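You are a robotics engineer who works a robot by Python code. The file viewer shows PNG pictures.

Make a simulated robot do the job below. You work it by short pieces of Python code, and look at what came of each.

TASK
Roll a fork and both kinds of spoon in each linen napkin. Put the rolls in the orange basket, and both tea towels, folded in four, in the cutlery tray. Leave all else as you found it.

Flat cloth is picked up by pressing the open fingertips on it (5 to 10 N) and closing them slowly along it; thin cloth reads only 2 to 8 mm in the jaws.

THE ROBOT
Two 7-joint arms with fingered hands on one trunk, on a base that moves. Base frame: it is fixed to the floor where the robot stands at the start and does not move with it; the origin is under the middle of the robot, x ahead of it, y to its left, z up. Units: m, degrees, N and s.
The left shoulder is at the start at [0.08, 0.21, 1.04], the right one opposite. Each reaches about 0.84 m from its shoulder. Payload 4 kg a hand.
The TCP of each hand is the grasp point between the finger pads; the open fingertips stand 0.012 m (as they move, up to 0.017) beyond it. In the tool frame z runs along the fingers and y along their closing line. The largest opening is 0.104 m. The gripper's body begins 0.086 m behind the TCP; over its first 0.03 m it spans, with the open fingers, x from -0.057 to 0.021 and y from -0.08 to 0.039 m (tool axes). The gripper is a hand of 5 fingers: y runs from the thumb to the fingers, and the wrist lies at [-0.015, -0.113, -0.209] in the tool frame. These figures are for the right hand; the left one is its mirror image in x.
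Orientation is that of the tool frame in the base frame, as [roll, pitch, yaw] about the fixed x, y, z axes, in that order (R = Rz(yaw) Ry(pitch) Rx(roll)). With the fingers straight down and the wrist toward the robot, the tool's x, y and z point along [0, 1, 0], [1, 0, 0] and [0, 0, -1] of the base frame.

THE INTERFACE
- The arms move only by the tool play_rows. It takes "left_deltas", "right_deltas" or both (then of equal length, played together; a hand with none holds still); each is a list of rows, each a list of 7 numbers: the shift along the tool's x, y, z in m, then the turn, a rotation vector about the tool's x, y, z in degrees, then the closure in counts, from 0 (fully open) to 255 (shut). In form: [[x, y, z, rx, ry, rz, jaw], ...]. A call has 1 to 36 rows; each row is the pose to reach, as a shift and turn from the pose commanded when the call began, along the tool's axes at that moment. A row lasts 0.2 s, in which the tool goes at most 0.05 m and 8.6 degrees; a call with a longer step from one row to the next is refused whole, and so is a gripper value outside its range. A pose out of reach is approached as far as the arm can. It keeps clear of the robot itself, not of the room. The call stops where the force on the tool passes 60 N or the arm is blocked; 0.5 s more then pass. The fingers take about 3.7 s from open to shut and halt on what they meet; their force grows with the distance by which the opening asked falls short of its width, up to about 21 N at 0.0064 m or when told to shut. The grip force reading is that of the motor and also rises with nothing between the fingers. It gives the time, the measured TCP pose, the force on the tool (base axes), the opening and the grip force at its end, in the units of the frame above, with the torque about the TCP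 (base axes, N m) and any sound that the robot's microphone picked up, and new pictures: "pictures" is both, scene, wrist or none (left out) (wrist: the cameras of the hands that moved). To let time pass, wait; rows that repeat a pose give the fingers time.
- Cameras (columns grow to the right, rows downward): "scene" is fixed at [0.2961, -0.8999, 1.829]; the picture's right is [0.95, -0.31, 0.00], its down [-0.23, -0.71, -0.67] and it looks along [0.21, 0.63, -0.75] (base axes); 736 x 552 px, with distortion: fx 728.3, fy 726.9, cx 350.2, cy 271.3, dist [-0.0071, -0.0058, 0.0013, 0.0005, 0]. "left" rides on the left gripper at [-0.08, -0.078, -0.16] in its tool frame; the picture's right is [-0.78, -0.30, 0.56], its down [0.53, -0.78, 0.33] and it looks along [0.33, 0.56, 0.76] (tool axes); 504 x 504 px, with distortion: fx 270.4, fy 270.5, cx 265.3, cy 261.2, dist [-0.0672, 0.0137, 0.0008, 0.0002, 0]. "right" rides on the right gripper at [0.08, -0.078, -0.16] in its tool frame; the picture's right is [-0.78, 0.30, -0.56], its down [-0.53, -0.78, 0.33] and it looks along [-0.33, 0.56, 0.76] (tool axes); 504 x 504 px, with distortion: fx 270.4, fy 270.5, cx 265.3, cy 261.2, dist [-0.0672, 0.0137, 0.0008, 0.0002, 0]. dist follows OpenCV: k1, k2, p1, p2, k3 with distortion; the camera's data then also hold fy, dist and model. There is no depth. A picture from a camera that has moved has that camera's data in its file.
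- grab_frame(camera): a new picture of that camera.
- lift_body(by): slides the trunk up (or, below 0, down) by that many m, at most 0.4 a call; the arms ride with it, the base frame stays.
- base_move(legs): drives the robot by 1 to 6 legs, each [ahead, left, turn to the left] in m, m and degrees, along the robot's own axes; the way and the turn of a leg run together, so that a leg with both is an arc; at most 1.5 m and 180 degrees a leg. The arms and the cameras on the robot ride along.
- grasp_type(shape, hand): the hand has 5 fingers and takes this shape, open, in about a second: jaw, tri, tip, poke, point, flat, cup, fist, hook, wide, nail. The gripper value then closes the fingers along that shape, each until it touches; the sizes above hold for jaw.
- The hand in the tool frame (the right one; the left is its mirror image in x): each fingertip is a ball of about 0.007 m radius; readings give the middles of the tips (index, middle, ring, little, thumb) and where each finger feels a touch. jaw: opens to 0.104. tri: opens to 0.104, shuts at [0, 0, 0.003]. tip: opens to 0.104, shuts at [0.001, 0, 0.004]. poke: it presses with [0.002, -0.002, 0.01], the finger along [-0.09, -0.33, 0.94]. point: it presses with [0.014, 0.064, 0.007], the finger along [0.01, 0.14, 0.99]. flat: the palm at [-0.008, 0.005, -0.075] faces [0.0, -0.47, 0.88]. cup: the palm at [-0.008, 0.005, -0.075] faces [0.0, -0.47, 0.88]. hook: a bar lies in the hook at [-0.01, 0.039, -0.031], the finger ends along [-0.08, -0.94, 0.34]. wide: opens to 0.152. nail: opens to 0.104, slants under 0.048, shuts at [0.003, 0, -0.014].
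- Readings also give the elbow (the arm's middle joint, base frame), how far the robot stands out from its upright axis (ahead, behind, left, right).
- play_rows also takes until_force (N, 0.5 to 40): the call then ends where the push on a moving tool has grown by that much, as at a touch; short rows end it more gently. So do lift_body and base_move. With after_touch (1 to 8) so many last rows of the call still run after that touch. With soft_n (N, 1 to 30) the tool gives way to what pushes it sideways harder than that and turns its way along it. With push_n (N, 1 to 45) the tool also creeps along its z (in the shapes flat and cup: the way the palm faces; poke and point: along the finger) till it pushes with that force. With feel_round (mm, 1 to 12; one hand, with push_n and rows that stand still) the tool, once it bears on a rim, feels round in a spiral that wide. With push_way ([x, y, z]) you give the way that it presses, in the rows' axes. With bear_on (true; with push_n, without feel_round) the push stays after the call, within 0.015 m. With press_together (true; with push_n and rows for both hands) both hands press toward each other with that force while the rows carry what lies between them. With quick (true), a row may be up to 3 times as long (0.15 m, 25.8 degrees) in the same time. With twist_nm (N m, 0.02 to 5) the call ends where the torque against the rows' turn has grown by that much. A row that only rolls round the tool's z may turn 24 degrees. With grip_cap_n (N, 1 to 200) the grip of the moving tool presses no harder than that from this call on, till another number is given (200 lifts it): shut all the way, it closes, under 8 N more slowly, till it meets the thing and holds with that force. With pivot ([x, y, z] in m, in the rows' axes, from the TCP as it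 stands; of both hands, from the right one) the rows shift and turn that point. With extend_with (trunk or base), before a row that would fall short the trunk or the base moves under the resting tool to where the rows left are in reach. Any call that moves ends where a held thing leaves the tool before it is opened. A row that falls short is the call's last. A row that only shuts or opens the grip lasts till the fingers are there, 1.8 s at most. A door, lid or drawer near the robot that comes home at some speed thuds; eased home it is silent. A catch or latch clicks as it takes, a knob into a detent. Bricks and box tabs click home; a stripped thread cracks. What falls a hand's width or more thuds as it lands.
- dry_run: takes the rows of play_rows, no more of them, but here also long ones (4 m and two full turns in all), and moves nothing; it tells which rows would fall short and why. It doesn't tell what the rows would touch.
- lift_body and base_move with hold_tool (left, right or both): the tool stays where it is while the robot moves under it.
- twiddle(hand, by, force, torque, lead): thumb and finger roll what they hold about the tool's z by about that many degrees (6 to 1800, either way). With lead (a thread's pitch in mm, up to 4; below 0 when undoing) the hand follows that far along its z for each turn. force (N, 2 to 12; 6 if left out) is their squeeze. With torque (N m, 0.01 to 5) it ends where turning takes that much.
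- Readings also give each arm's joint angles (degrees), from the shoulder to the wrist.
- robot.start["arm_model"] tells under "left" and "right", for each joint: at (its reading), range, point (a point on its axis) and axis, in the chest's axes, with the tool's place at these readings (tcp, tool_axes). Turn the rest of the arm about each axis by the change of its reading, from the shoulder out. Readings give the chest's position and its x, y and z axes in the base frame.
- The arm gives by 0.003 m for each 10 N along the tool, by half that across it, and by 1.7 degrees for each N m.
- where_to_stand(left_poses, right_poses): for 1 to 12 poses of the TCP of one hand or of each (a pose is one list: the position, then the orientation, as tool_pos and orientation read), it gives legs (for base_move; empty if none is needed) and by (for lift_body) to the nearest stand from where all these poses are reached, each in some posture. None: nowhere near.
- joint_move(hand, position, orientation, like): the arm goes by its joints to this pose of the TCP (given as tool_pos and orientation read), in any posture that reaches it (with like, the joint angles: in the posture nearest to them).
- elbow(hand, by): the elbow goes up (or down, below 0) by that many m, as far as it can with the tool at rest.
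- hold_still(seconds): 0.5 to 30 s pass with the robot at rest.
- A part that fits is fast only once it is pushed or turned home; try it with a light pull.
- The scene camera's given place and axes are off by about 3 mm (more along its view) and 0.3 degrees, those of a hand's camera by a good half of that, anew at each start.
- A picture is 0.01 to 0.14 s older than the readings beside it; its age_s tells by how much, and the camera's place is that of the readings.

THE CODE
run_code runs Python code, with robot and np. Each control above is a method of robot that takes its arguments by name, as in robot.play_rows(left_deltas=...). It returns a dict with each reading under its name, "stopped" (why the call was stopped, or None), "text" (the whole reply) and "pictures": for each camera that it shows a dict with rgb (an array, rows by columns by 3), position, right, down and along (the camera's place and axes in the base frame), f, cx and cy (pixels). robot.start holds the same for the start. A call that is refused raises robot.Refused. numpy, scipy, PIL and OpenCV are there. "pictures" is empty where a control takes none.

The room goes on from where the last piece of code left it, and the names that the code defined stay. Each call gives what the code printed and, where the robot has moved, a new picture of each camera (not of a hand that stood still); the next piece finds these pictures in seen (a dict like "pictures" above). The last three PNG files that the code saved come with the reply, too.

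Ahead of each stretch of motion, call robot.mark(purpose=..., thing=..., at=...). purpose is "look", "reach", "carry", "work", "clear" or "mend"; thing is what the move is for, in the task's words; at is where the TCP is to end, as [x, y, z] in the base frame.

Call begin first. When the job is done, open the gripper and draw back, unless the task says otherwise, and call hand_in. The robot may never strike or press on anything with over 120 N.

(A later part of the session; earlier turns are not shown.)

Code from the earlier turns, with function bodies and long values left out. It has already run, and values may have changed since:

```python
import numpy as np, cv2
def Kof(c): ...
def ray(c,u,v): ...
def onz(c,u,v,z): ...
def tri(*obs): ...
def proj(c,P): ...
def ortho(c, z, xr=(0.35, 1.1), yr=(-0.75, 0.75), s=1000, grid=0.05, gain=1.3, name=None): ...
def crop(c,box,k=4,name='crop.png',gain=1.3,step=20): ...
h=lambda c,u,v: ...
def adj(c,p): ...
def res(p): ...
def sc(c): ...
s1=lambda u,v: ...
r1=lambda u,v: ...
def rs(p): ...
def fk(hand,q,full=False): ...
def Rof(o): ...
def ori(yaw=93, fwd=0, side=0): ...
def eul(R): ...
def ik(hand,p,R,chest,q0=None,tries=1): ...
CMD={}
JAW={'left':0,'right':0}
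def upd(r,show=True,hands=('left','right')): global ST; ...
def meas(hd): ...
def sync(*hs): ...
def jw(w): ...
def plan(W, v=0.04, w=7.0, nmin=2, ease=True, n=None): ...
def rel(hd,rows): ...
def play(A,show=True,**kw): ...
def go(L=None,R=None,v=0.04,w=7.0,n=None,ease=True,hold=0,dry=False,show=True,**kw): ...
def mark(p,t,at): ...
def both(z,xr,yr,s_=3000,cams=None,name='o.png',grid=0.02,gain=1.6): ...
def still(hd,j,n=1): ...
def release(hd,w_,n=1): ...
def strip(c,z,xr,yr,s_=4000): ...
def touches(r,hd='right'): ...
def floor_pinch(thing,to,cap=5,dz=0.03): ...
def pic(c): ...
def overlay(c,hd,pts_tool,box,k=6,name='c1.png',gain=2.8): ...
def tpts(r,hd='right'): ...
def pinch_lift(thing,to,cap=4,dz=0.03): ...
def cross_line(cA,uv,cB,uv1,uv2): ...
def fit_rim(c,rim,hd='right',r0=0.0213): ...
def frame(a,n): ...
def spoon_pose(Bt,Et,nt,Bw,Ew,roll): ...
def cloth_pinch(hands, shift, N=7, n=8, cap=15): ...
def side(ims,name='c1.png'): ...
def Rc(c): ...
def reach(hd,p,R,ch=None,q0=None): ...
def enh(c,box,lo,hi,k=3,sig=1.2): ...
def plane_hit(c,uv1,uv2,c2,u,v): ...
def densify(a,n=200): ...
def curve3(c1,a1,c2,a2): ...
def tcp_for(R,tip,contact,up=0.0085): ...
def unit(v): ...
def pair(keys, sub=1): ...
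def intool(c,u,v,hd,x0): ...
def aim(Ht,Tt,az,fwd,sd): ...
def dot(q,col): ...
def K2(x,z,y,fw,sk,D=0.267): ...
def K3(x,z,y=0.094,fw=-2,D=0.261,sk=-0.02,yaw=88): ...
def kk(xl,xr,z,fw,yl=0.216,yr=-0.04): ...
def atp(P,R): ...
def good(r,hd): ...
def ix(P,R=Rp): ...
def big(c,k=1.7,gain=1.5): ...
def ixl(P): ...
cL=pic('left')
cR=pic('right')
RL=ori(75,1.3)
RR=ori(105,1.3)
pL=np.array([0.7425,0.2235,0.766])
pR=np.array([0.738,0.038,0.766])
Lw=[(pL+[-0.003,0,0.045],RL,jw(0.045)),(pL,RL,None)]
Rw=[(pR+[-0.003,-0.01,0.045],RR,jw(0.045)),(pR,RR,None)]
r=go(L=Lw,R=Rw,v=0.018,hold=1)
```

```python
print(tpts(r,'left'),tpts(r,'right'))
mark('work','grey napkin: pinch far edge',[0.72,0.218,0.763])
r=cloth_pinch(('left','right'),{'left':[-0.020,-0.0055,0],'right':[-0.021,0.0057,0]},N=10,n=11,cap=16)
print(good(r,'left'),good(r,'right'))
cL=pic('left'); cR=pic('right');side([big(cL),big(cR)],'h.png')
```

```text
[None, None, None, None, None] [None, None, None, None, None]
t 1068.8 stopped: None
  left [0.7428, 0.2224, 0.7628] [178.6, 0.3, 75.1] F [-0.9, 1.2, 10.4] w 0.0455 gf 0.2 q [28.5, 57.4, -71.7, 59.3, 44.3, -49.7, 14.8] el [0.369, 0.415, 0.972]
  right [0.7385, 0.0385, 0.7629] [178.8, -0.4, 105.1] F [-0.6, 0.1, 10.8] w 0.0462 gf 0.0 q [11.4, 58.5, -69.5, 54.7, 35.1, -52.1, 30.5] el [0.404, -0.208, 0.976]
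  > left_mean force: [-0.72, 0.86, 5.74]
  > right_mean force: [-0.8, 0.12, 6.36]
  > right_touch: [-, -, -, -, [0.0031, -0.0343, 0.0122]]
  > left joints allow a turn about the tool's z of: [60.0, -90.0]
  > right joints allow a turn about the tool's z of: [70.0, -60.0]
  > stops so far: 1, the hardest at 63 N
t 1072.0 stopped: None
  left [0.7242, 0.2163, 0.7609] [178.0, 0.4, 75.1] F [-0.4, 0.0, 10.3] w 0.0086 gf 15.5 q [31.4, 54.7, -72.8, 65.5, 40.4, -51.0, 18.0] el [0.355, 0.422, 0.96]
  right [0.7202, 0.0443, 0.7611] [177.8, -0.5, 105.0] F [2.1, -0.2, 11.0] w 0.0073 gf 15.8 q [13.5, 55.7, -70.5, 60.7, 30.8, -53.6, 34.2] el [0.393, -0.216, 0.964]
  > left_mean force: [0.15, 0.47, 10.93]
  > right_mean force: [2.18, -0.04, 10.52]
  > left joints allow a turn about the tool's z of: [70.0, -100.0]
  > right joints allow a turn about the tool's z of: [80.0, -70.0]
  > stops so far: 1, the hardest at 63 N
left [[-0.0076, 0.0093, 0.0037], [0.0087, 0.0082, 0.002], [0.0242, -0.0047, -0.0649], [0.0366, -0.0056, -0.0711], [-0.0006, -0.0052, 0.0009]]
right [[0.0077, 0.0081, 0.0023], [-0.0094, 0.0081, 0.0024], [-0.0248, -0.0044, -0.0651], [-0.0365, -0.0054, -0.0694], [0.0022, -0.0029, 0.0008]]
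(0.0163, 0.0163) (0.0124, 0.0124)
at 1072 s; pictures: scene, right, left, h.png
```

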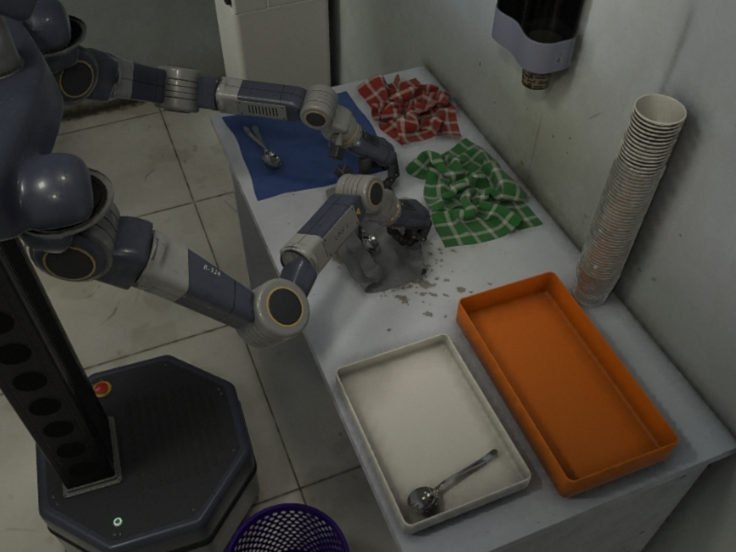

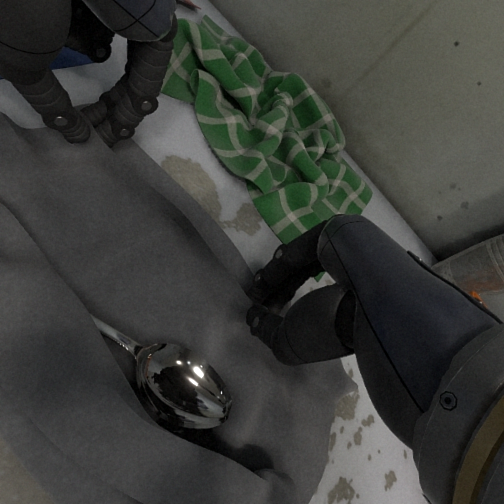

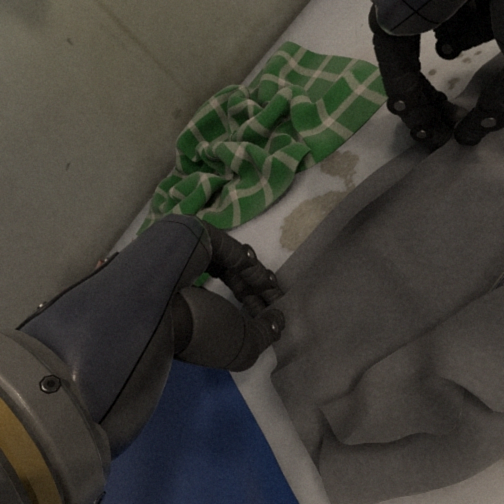

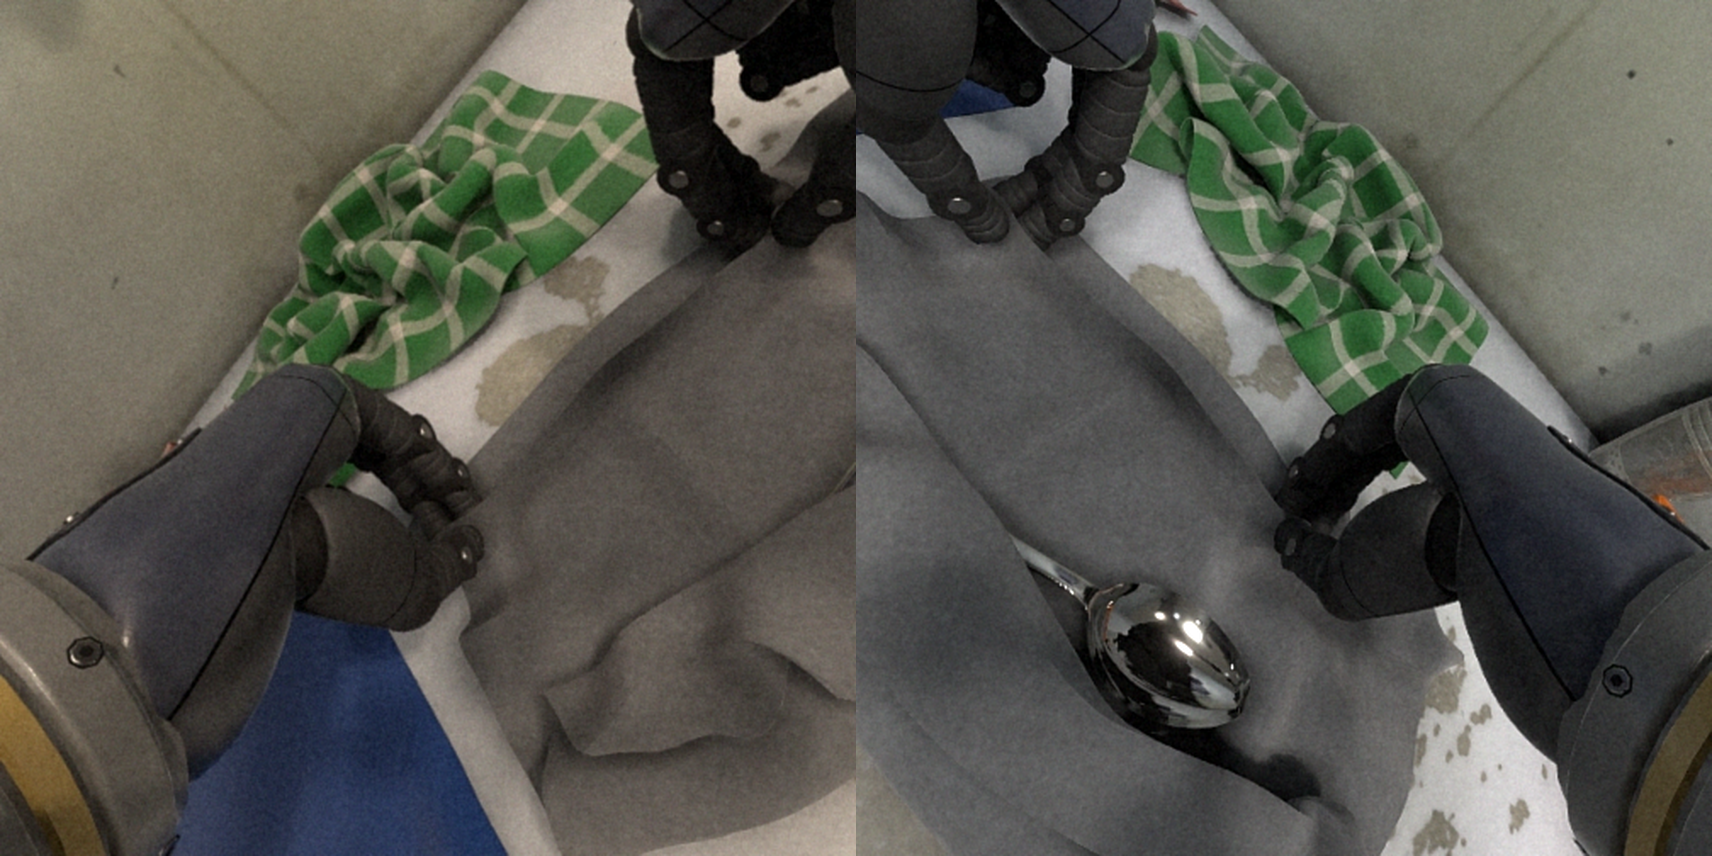

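```python
mark('work','grey napkin: second turn of the roll',[0.67,0.217,0.83])
r=go(L=[(np.array([0.719,0.2165,0.785]),RL,None)],R=[(np.array([0.716,0.0443,0.785]),RR,None)],v=0.007,show=False)
sync();print(CMD['left'][0],CMD['right'][0],good(r,'left'),good(r,'right'))
r=go(L=[(np.array([0.70,0.2165,0.81]),RL,None),(np.array([0.672,0.2165,0.828]),RL,None)],R=[(np.array([0.70,0.0443,0.808]),RR,None),(np.array([0.672,0.0443,0.825]),RR,None)],v=0.009)
print(good(r,'left'),good(r,'right'))
S=pic('scene');cL=pic('left'); cR=pic('right');side([big(cL),big(cR)],'h.png')
```

```text
[0.7182 0.2177 0.7794] [0.7146 0.0447 0.7766] (0.0163, 0.0163) (0.0127, 0.0127)
t 1076.3 stopped: None
  left [0.6716, 0.2167, 0.8279] [178.6, 0.0, 75.1] F [0.0, 0.2, 0.2] w 0.0064 gf 16.4 q [39.7, 56.0, -73.5, 86.0, 38.9, -65.8, 24.3] el [0.336, 0.451, 0.966]
  right [0.6715, 0.0435, 0.8247] [179.0, 0.2, 105.0] F [0.1, 0.2, -0.9] w 0.0031 gf 16.1 q [19.3, 57.0, -70.7, 79.7, 30.3, -69.5, 38.5] el [0.388, -0.24, 0.969]
  > left joints allow a turn about the tool's z of: [110.0, -140.0]
  > right joints allow a turn about the tool's z of: [110.0, -110.0]
  > stops so far: 1, the hardest at 63 N
(0.0158, 0.0158) (0.0127, 0.0127)
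at 1076 s; pictures: scene, right, left, h.png
```

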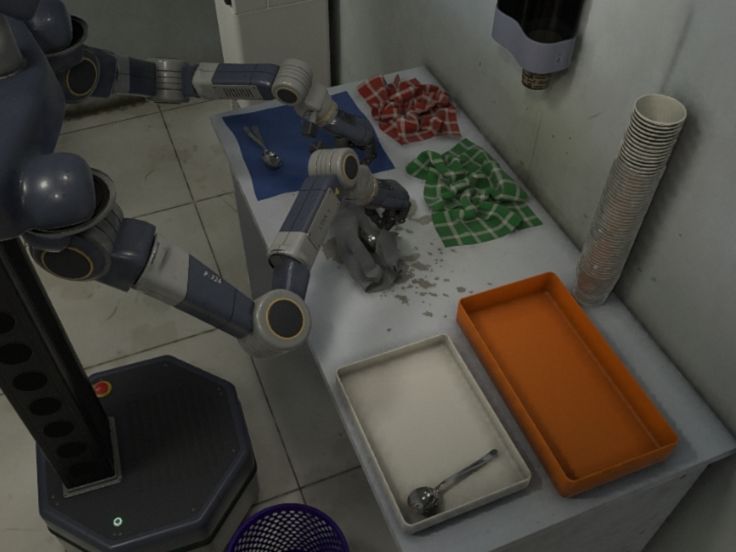

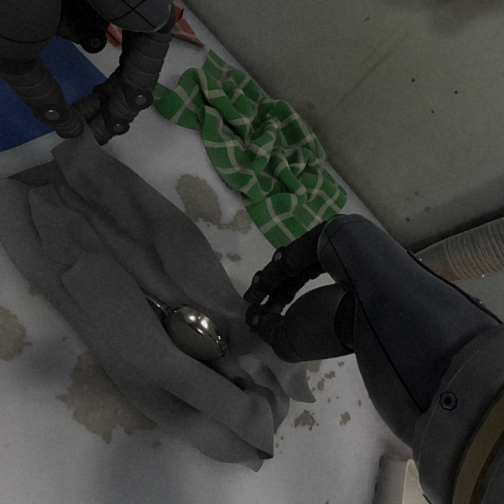

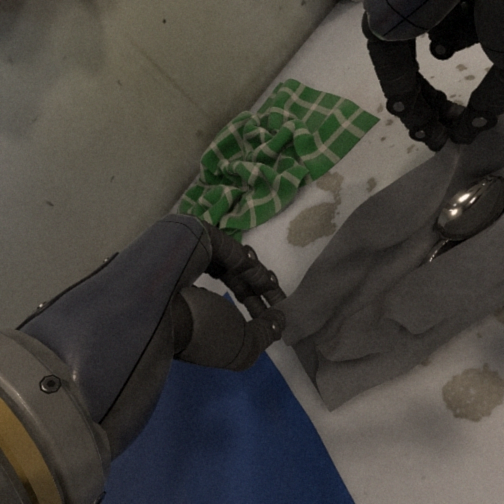

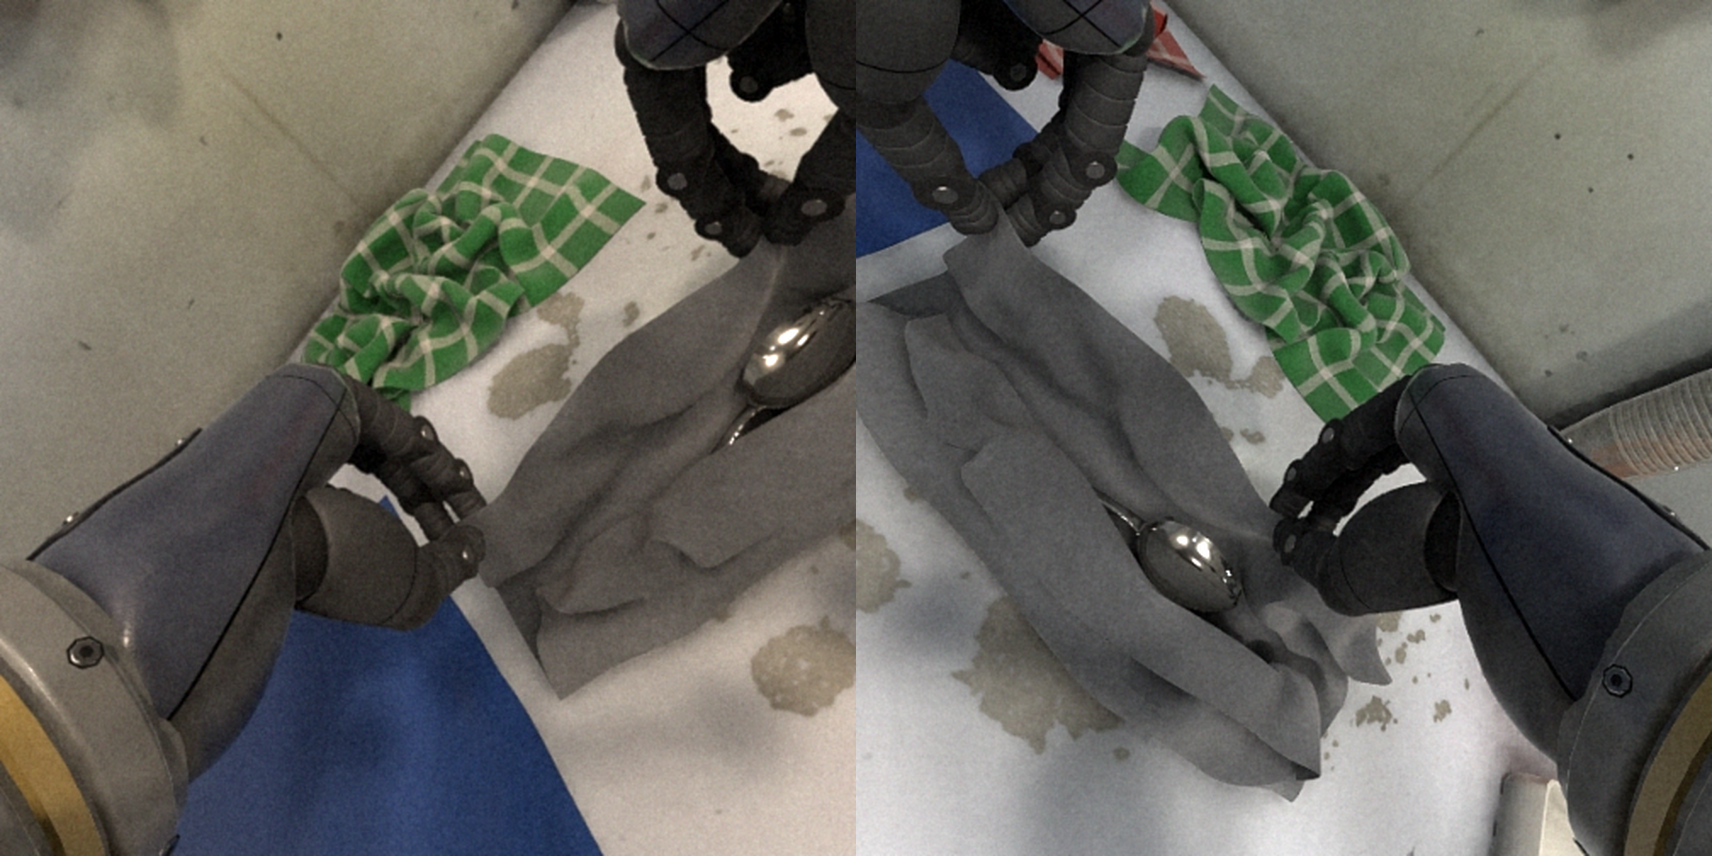

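```python
r=go(L=[(np.array([0.65,0.220,0.848]),RL,None)],R=[(np.array([0.65,0.042,0.846]),RR,None)],v=0.006)
print(good(r,'left'),good(r,'right'))
S=pic('scene');cL=pic('left'); cR=pic('right');side([big(cL),big(cR)],'h.png')
both(0.762,(0.54,0.72),(-0.08,0.28),s_=3000,cams=[cL,cR,S],name='o.png',grid=0.02,gain=1.9)
```

```text
t 1078.8 stopped: None
  left [0.6499, 0.2204, 0.8477] [178.7, 0.0, 75.1] F [-0.7, 0.2, 0.0] w 0.0048 gf 15.7 q [42.7, 55.9, -73.1, 92.5, 39.1, -70.3, 25.3] el [0.326, 0.46, 0.965]
  right [0.649, 0.042, 0.8454] [179.0, 0.2, 105.0] F [0.3, 0.4, -2.2] w 0.0031 gf 16.4 q [21.2, 56.8, -70.3, 86.5, 30.1, -74.8, 40.0] el [0.384, -0.247, 0.968]
  > left joints allow a turn about the tool's z of: [140.0, -160.0]
  > right joints allow a turn about the tool's z of: [130.0, -120.0]
  > stops so far: 1, the hardest at 63 N
(0.0171, 0.0171) (0.0127, 0.0127)
at 1079 s; pictures: scene, right, left, h.png, o.png
```

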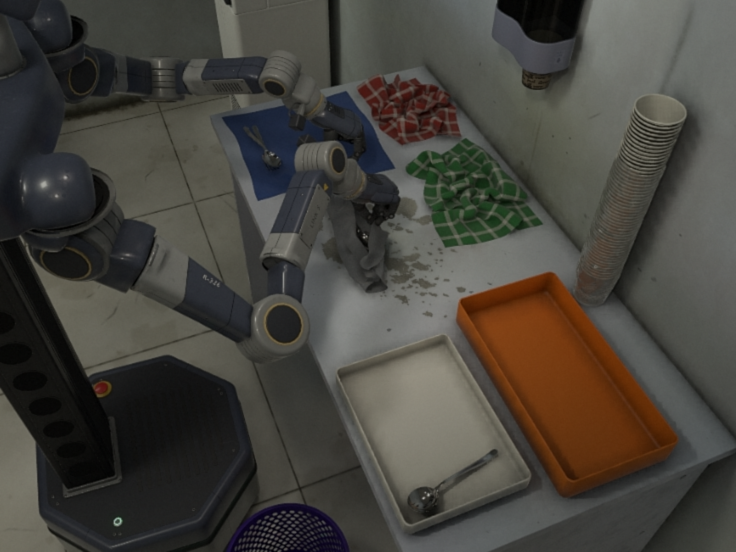

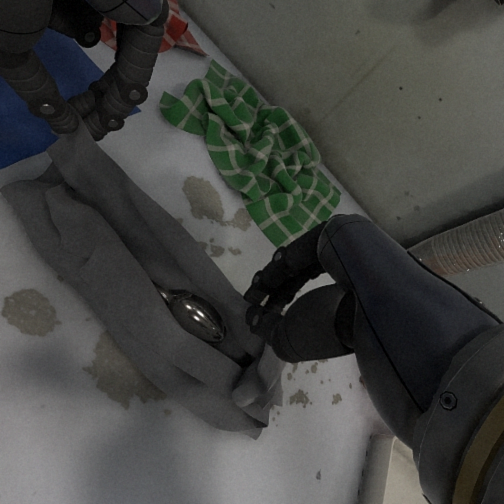

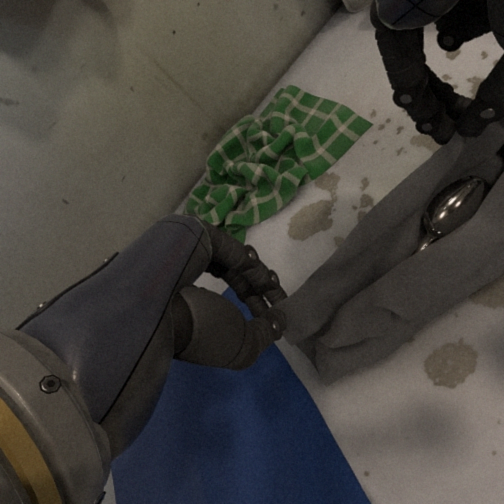

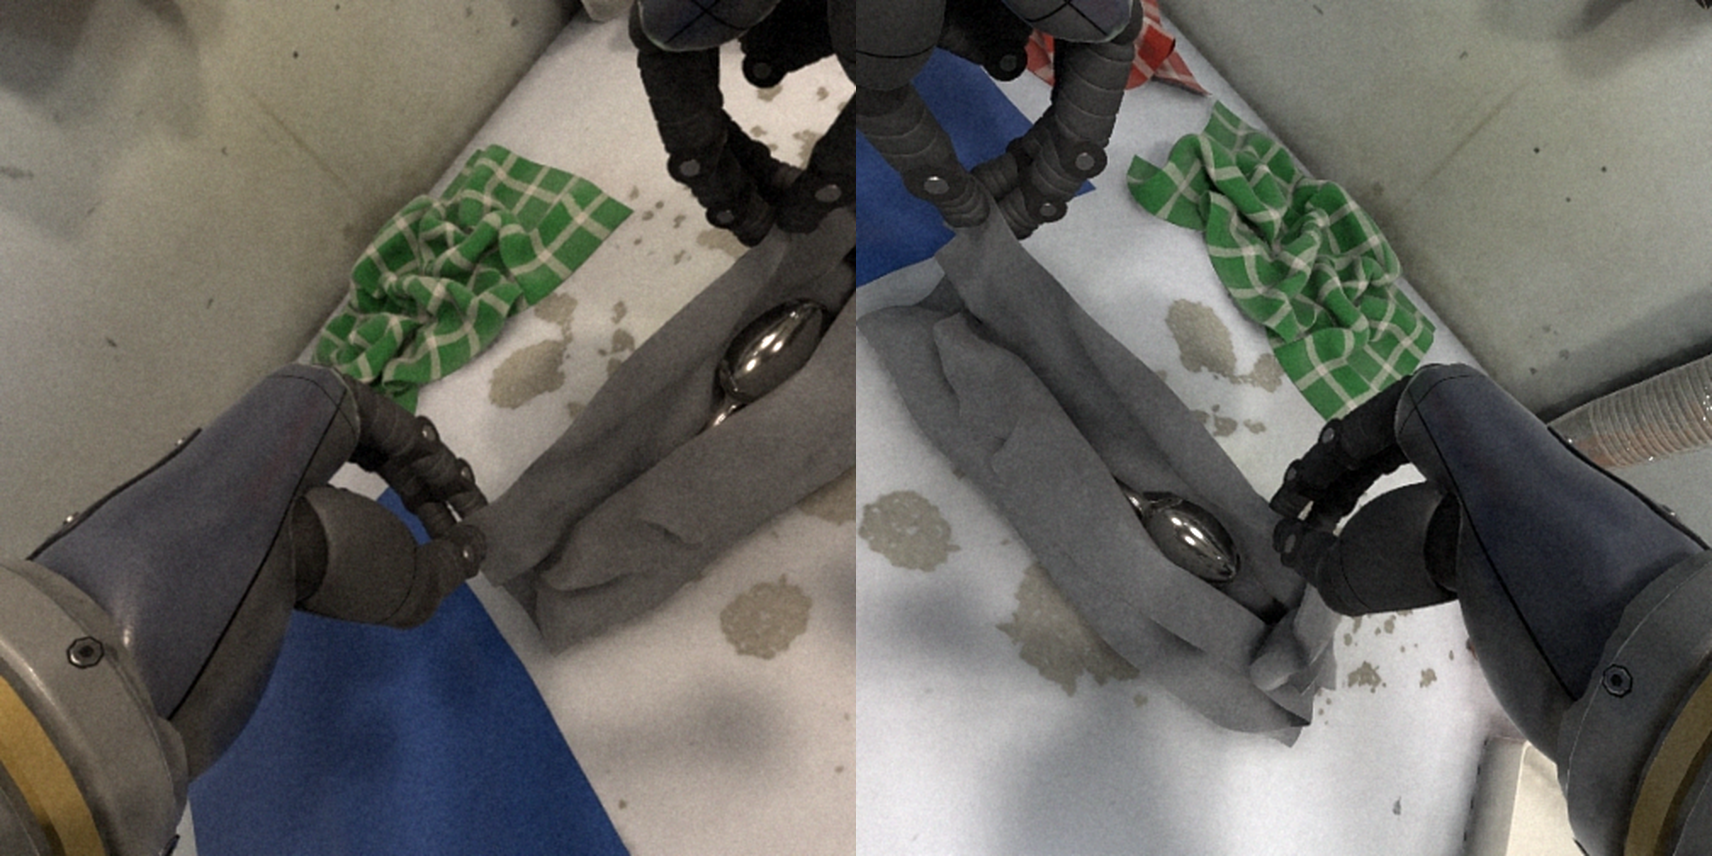

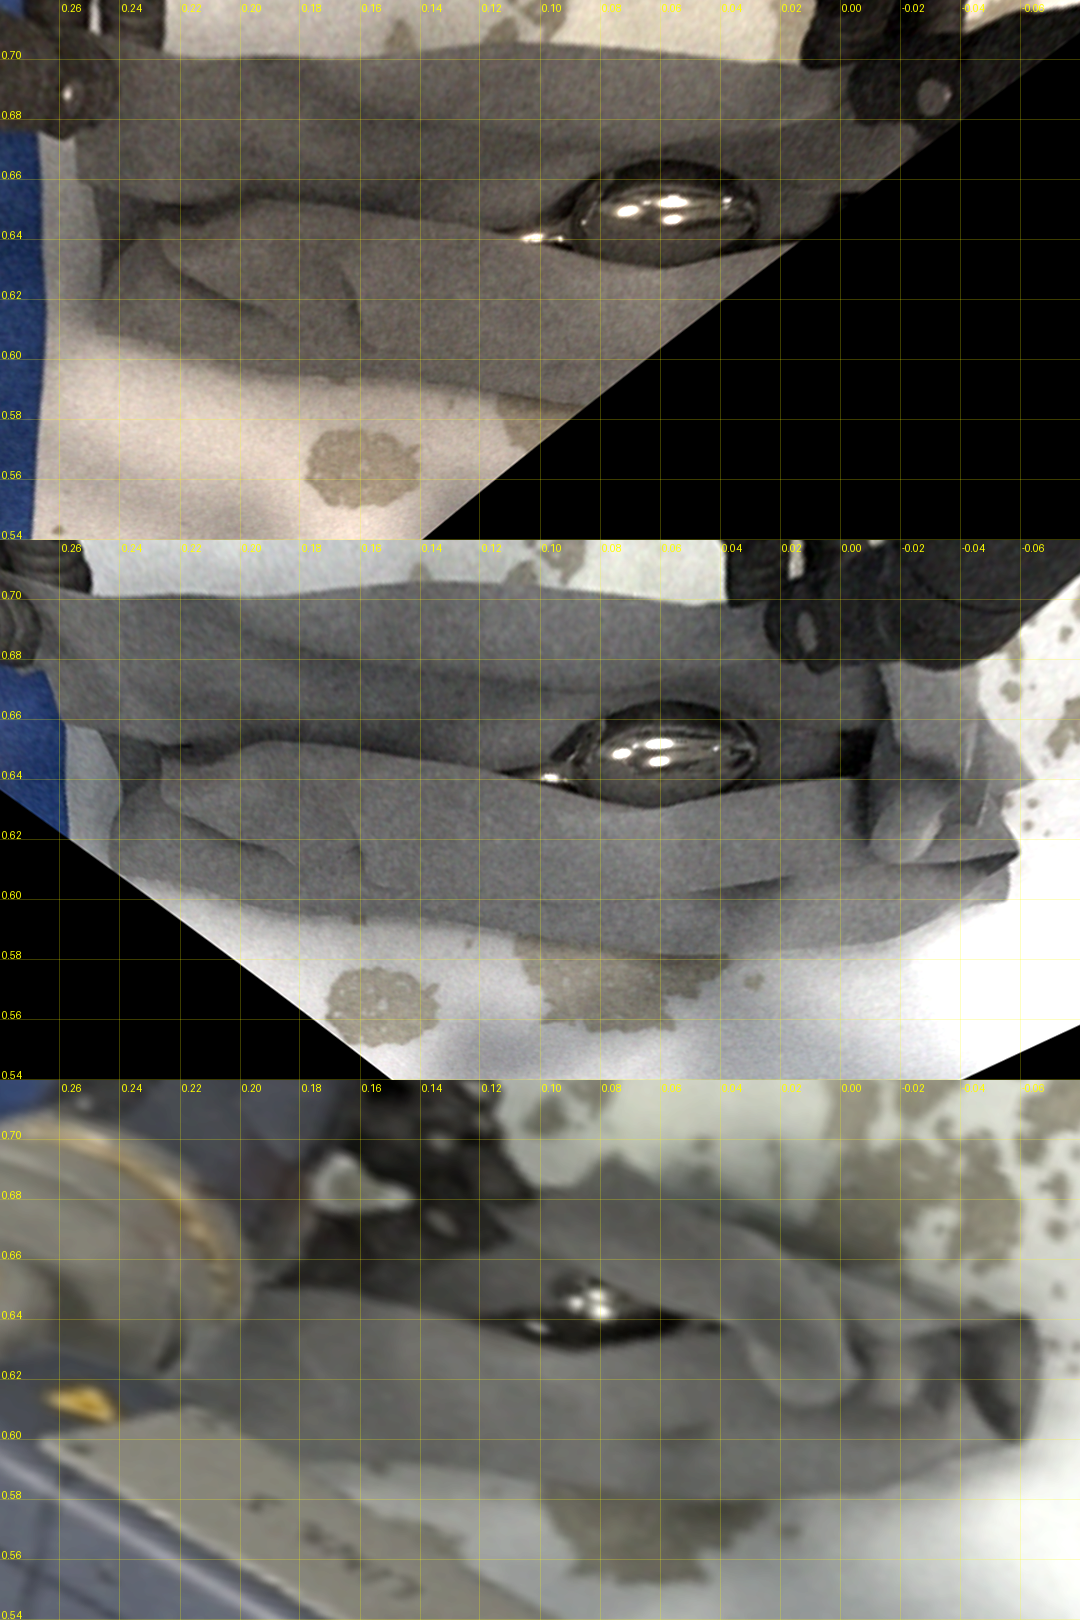

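```python
r=go(L=[(np.array([0.622,0.221,0.846]),RL,None)],R=[(np.array([0.622,0.041,0.852]),RR,None)],v=0.006)
print(good(r,'left'),good(r,'right'))
S=pic('scene');cL=pic('left'); cR=pic('right');side([big(cL),big(cR)],'h.png')
both(0.762,(0.54,0.72),(-0.08,0.28),s_=3000,cams=[cL,cR,S],name='o.png',grid=0.02,gain=1.9)
```

```text
t 1082.7 stopped: None
  left [0.6222, 0.2206, 0.8455] [178.6, 0.0, 75.1] F [-0.3, -0.8, 0.0] w 0.0048 gf 16.1 q [46.7, 53.1, -75.3, 99.0, 36.9, -72.5, 26.7] el [0.308, 0.465, 0.954]
  right [0.6216, 0.0405, 0.851] [178.9, 0.2, 105.0] F [1.2, 1.6, -1.7] w 0.0031 gf 15.7 q [23.8, 55.6, -72.3, 93.4, 28.9, -78.3, 42.7] el [0.376, -0.256, 0.963]
  > left joints allow a turn about the tool's z of: [180.0, -150.0]
  > right joints allow a turn about the tool's z of: [150.0, -150.0]
  > stops so far: 1, the hardest at 63 N
(0.0171, 0.0171) (0.0127, 0.0127)
at 1083 s; pictures: scene, right, left, h.png, o.png
```

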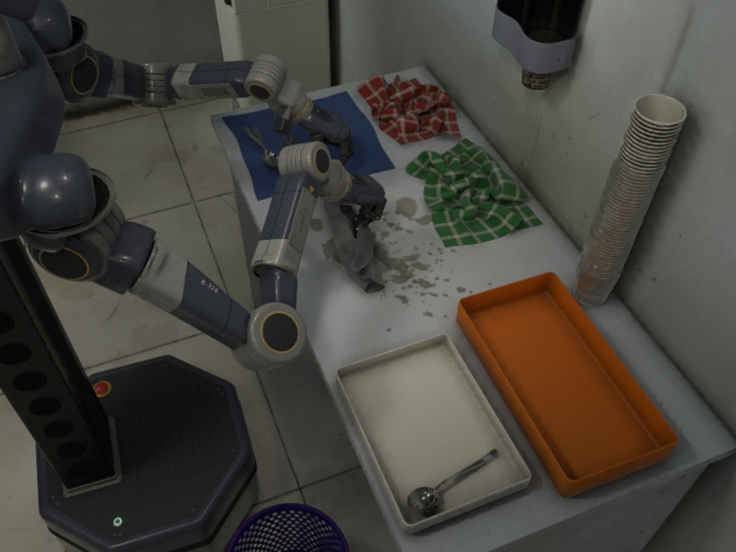

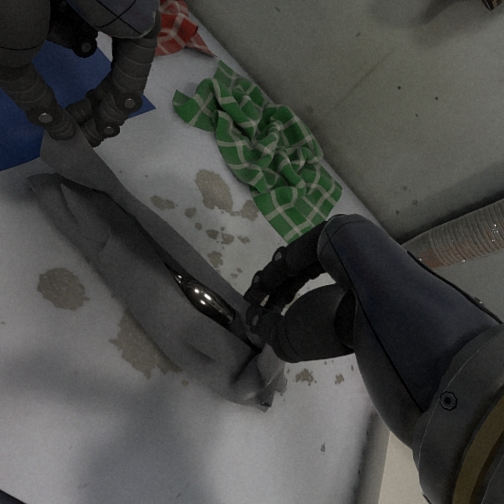

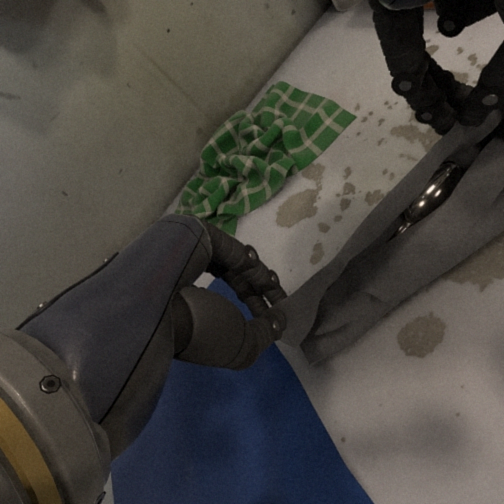

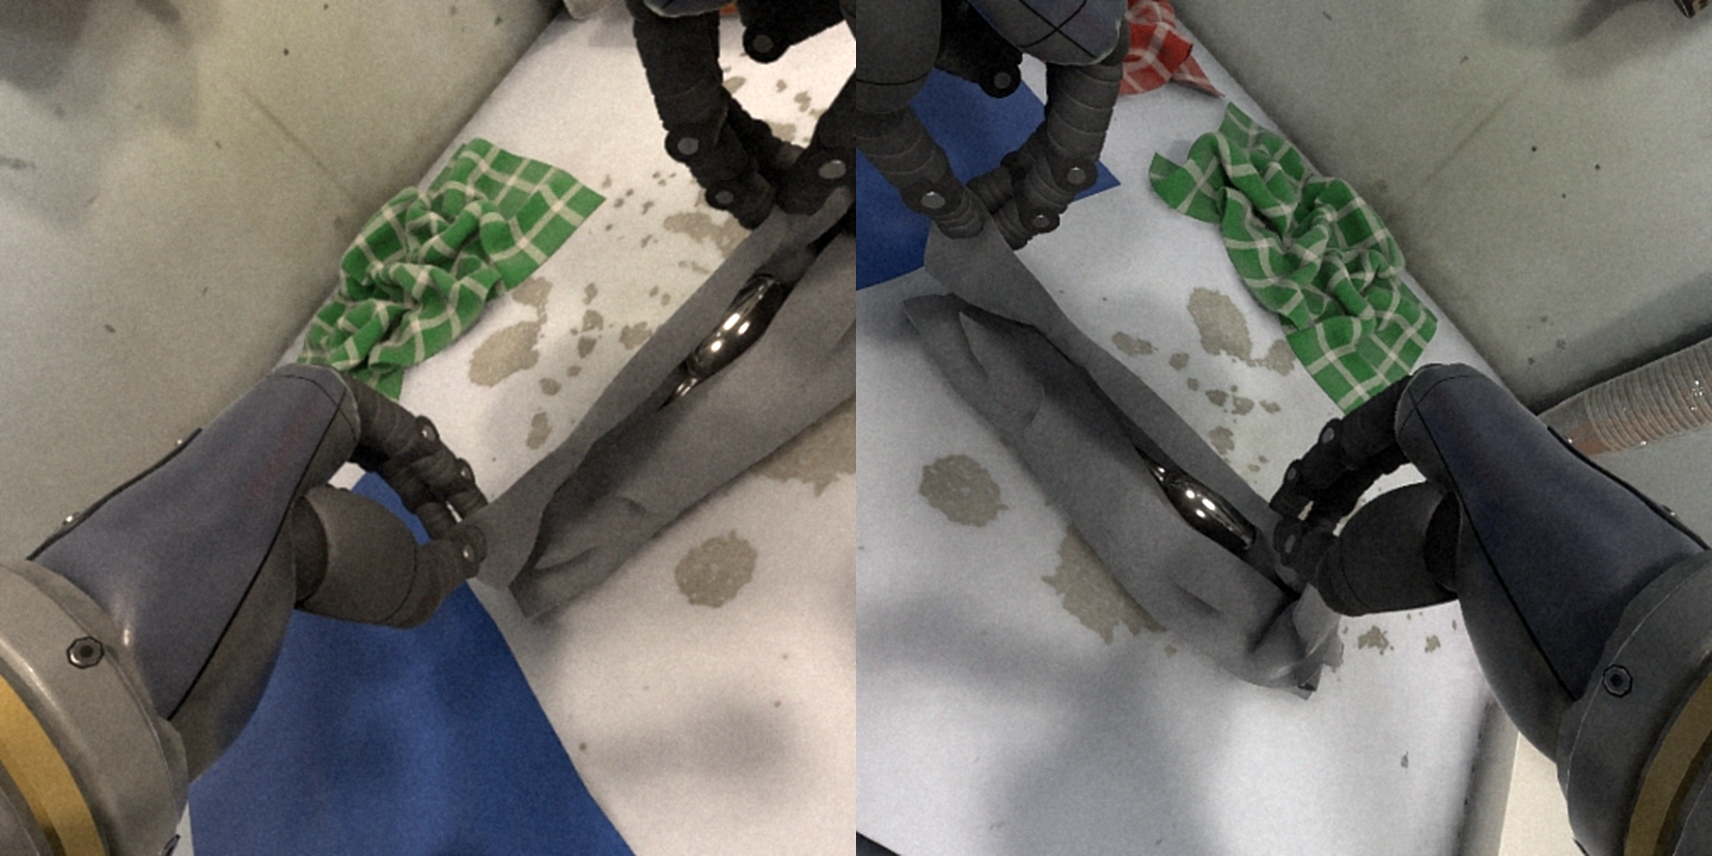

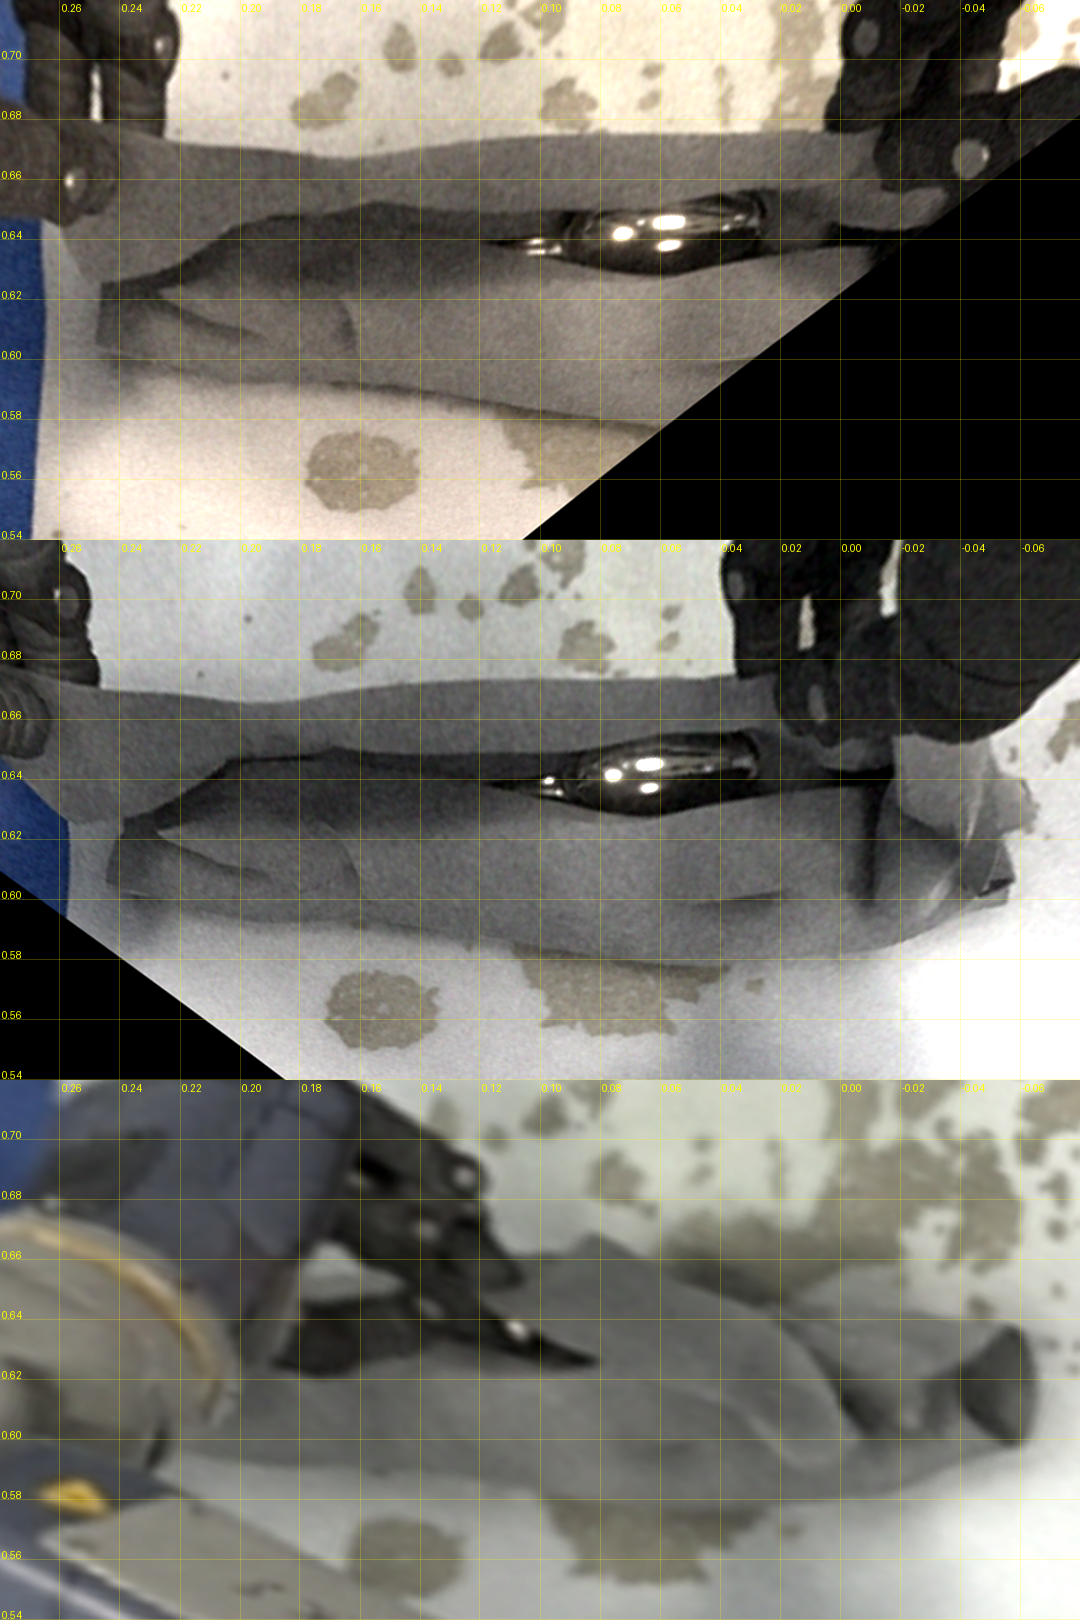

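```python
mark('work','grey napkin: second turn of the roll',[0.556,0.221,0.78])
r=go(L=[(np.array([0.595,0.221,0.836]),RL,None),(np.array([0.570,0.221,0.812]),RL,None),(np.array([0.556,0.221,0.785]),RL,None)],
     R=[(np.array([0.595,0.041,0.843]),RR,None),(np.array([0.571,0.041,0.821]),RR,None),(np.array([0.558,0.041,0.792]),RR,None)],v=0.008)
print(good(r,'left'),good(r,'right'))
S=pic('scene');cL=pic('left'); cR=pic('right');side([big(cL),big(cR)],'h.png')
both(0.768,(0.52,0.70),(-0.08,0.28),s_=3000,cams=[cL,cR,S],name='o.png',grid=0.02,gain=1.9)
```

```text
t 1086.1 stopped: None
  left [0.556, 0.2208, 0.7848] [178.7, 0.0, 75.1] F [-0.7, -0.1, 1.0] w 0.0048 gf 16.0 q [62.7, 40.6, -91.3, 108.2, 25.1, -68.2, 26.6] el [0.231, 0.462, 0.911]
  right [0.5569, 0.0408, 0.792] [179.0, 0.1, 105.0] F [1.5, 0.3, -0.4] w 0.0031 gf 16.2 q [32.2, 43.6, -84.3, 102.4, 16.8, -76.6, 47.5] el [0.324, -0.267, 0.92]
  > left joints allow a turn about the tool's z of: [200.0, -70.0]
  > right joints allow a turn about the tool's z of: [60.0, -200.0]
  > stops so far: 1, the hardest at 63 N
(0.0171, 0.0171) (0.0127, 0.0127)
at 1086 s; pictures: scene, right, left, h.png, o.png
```

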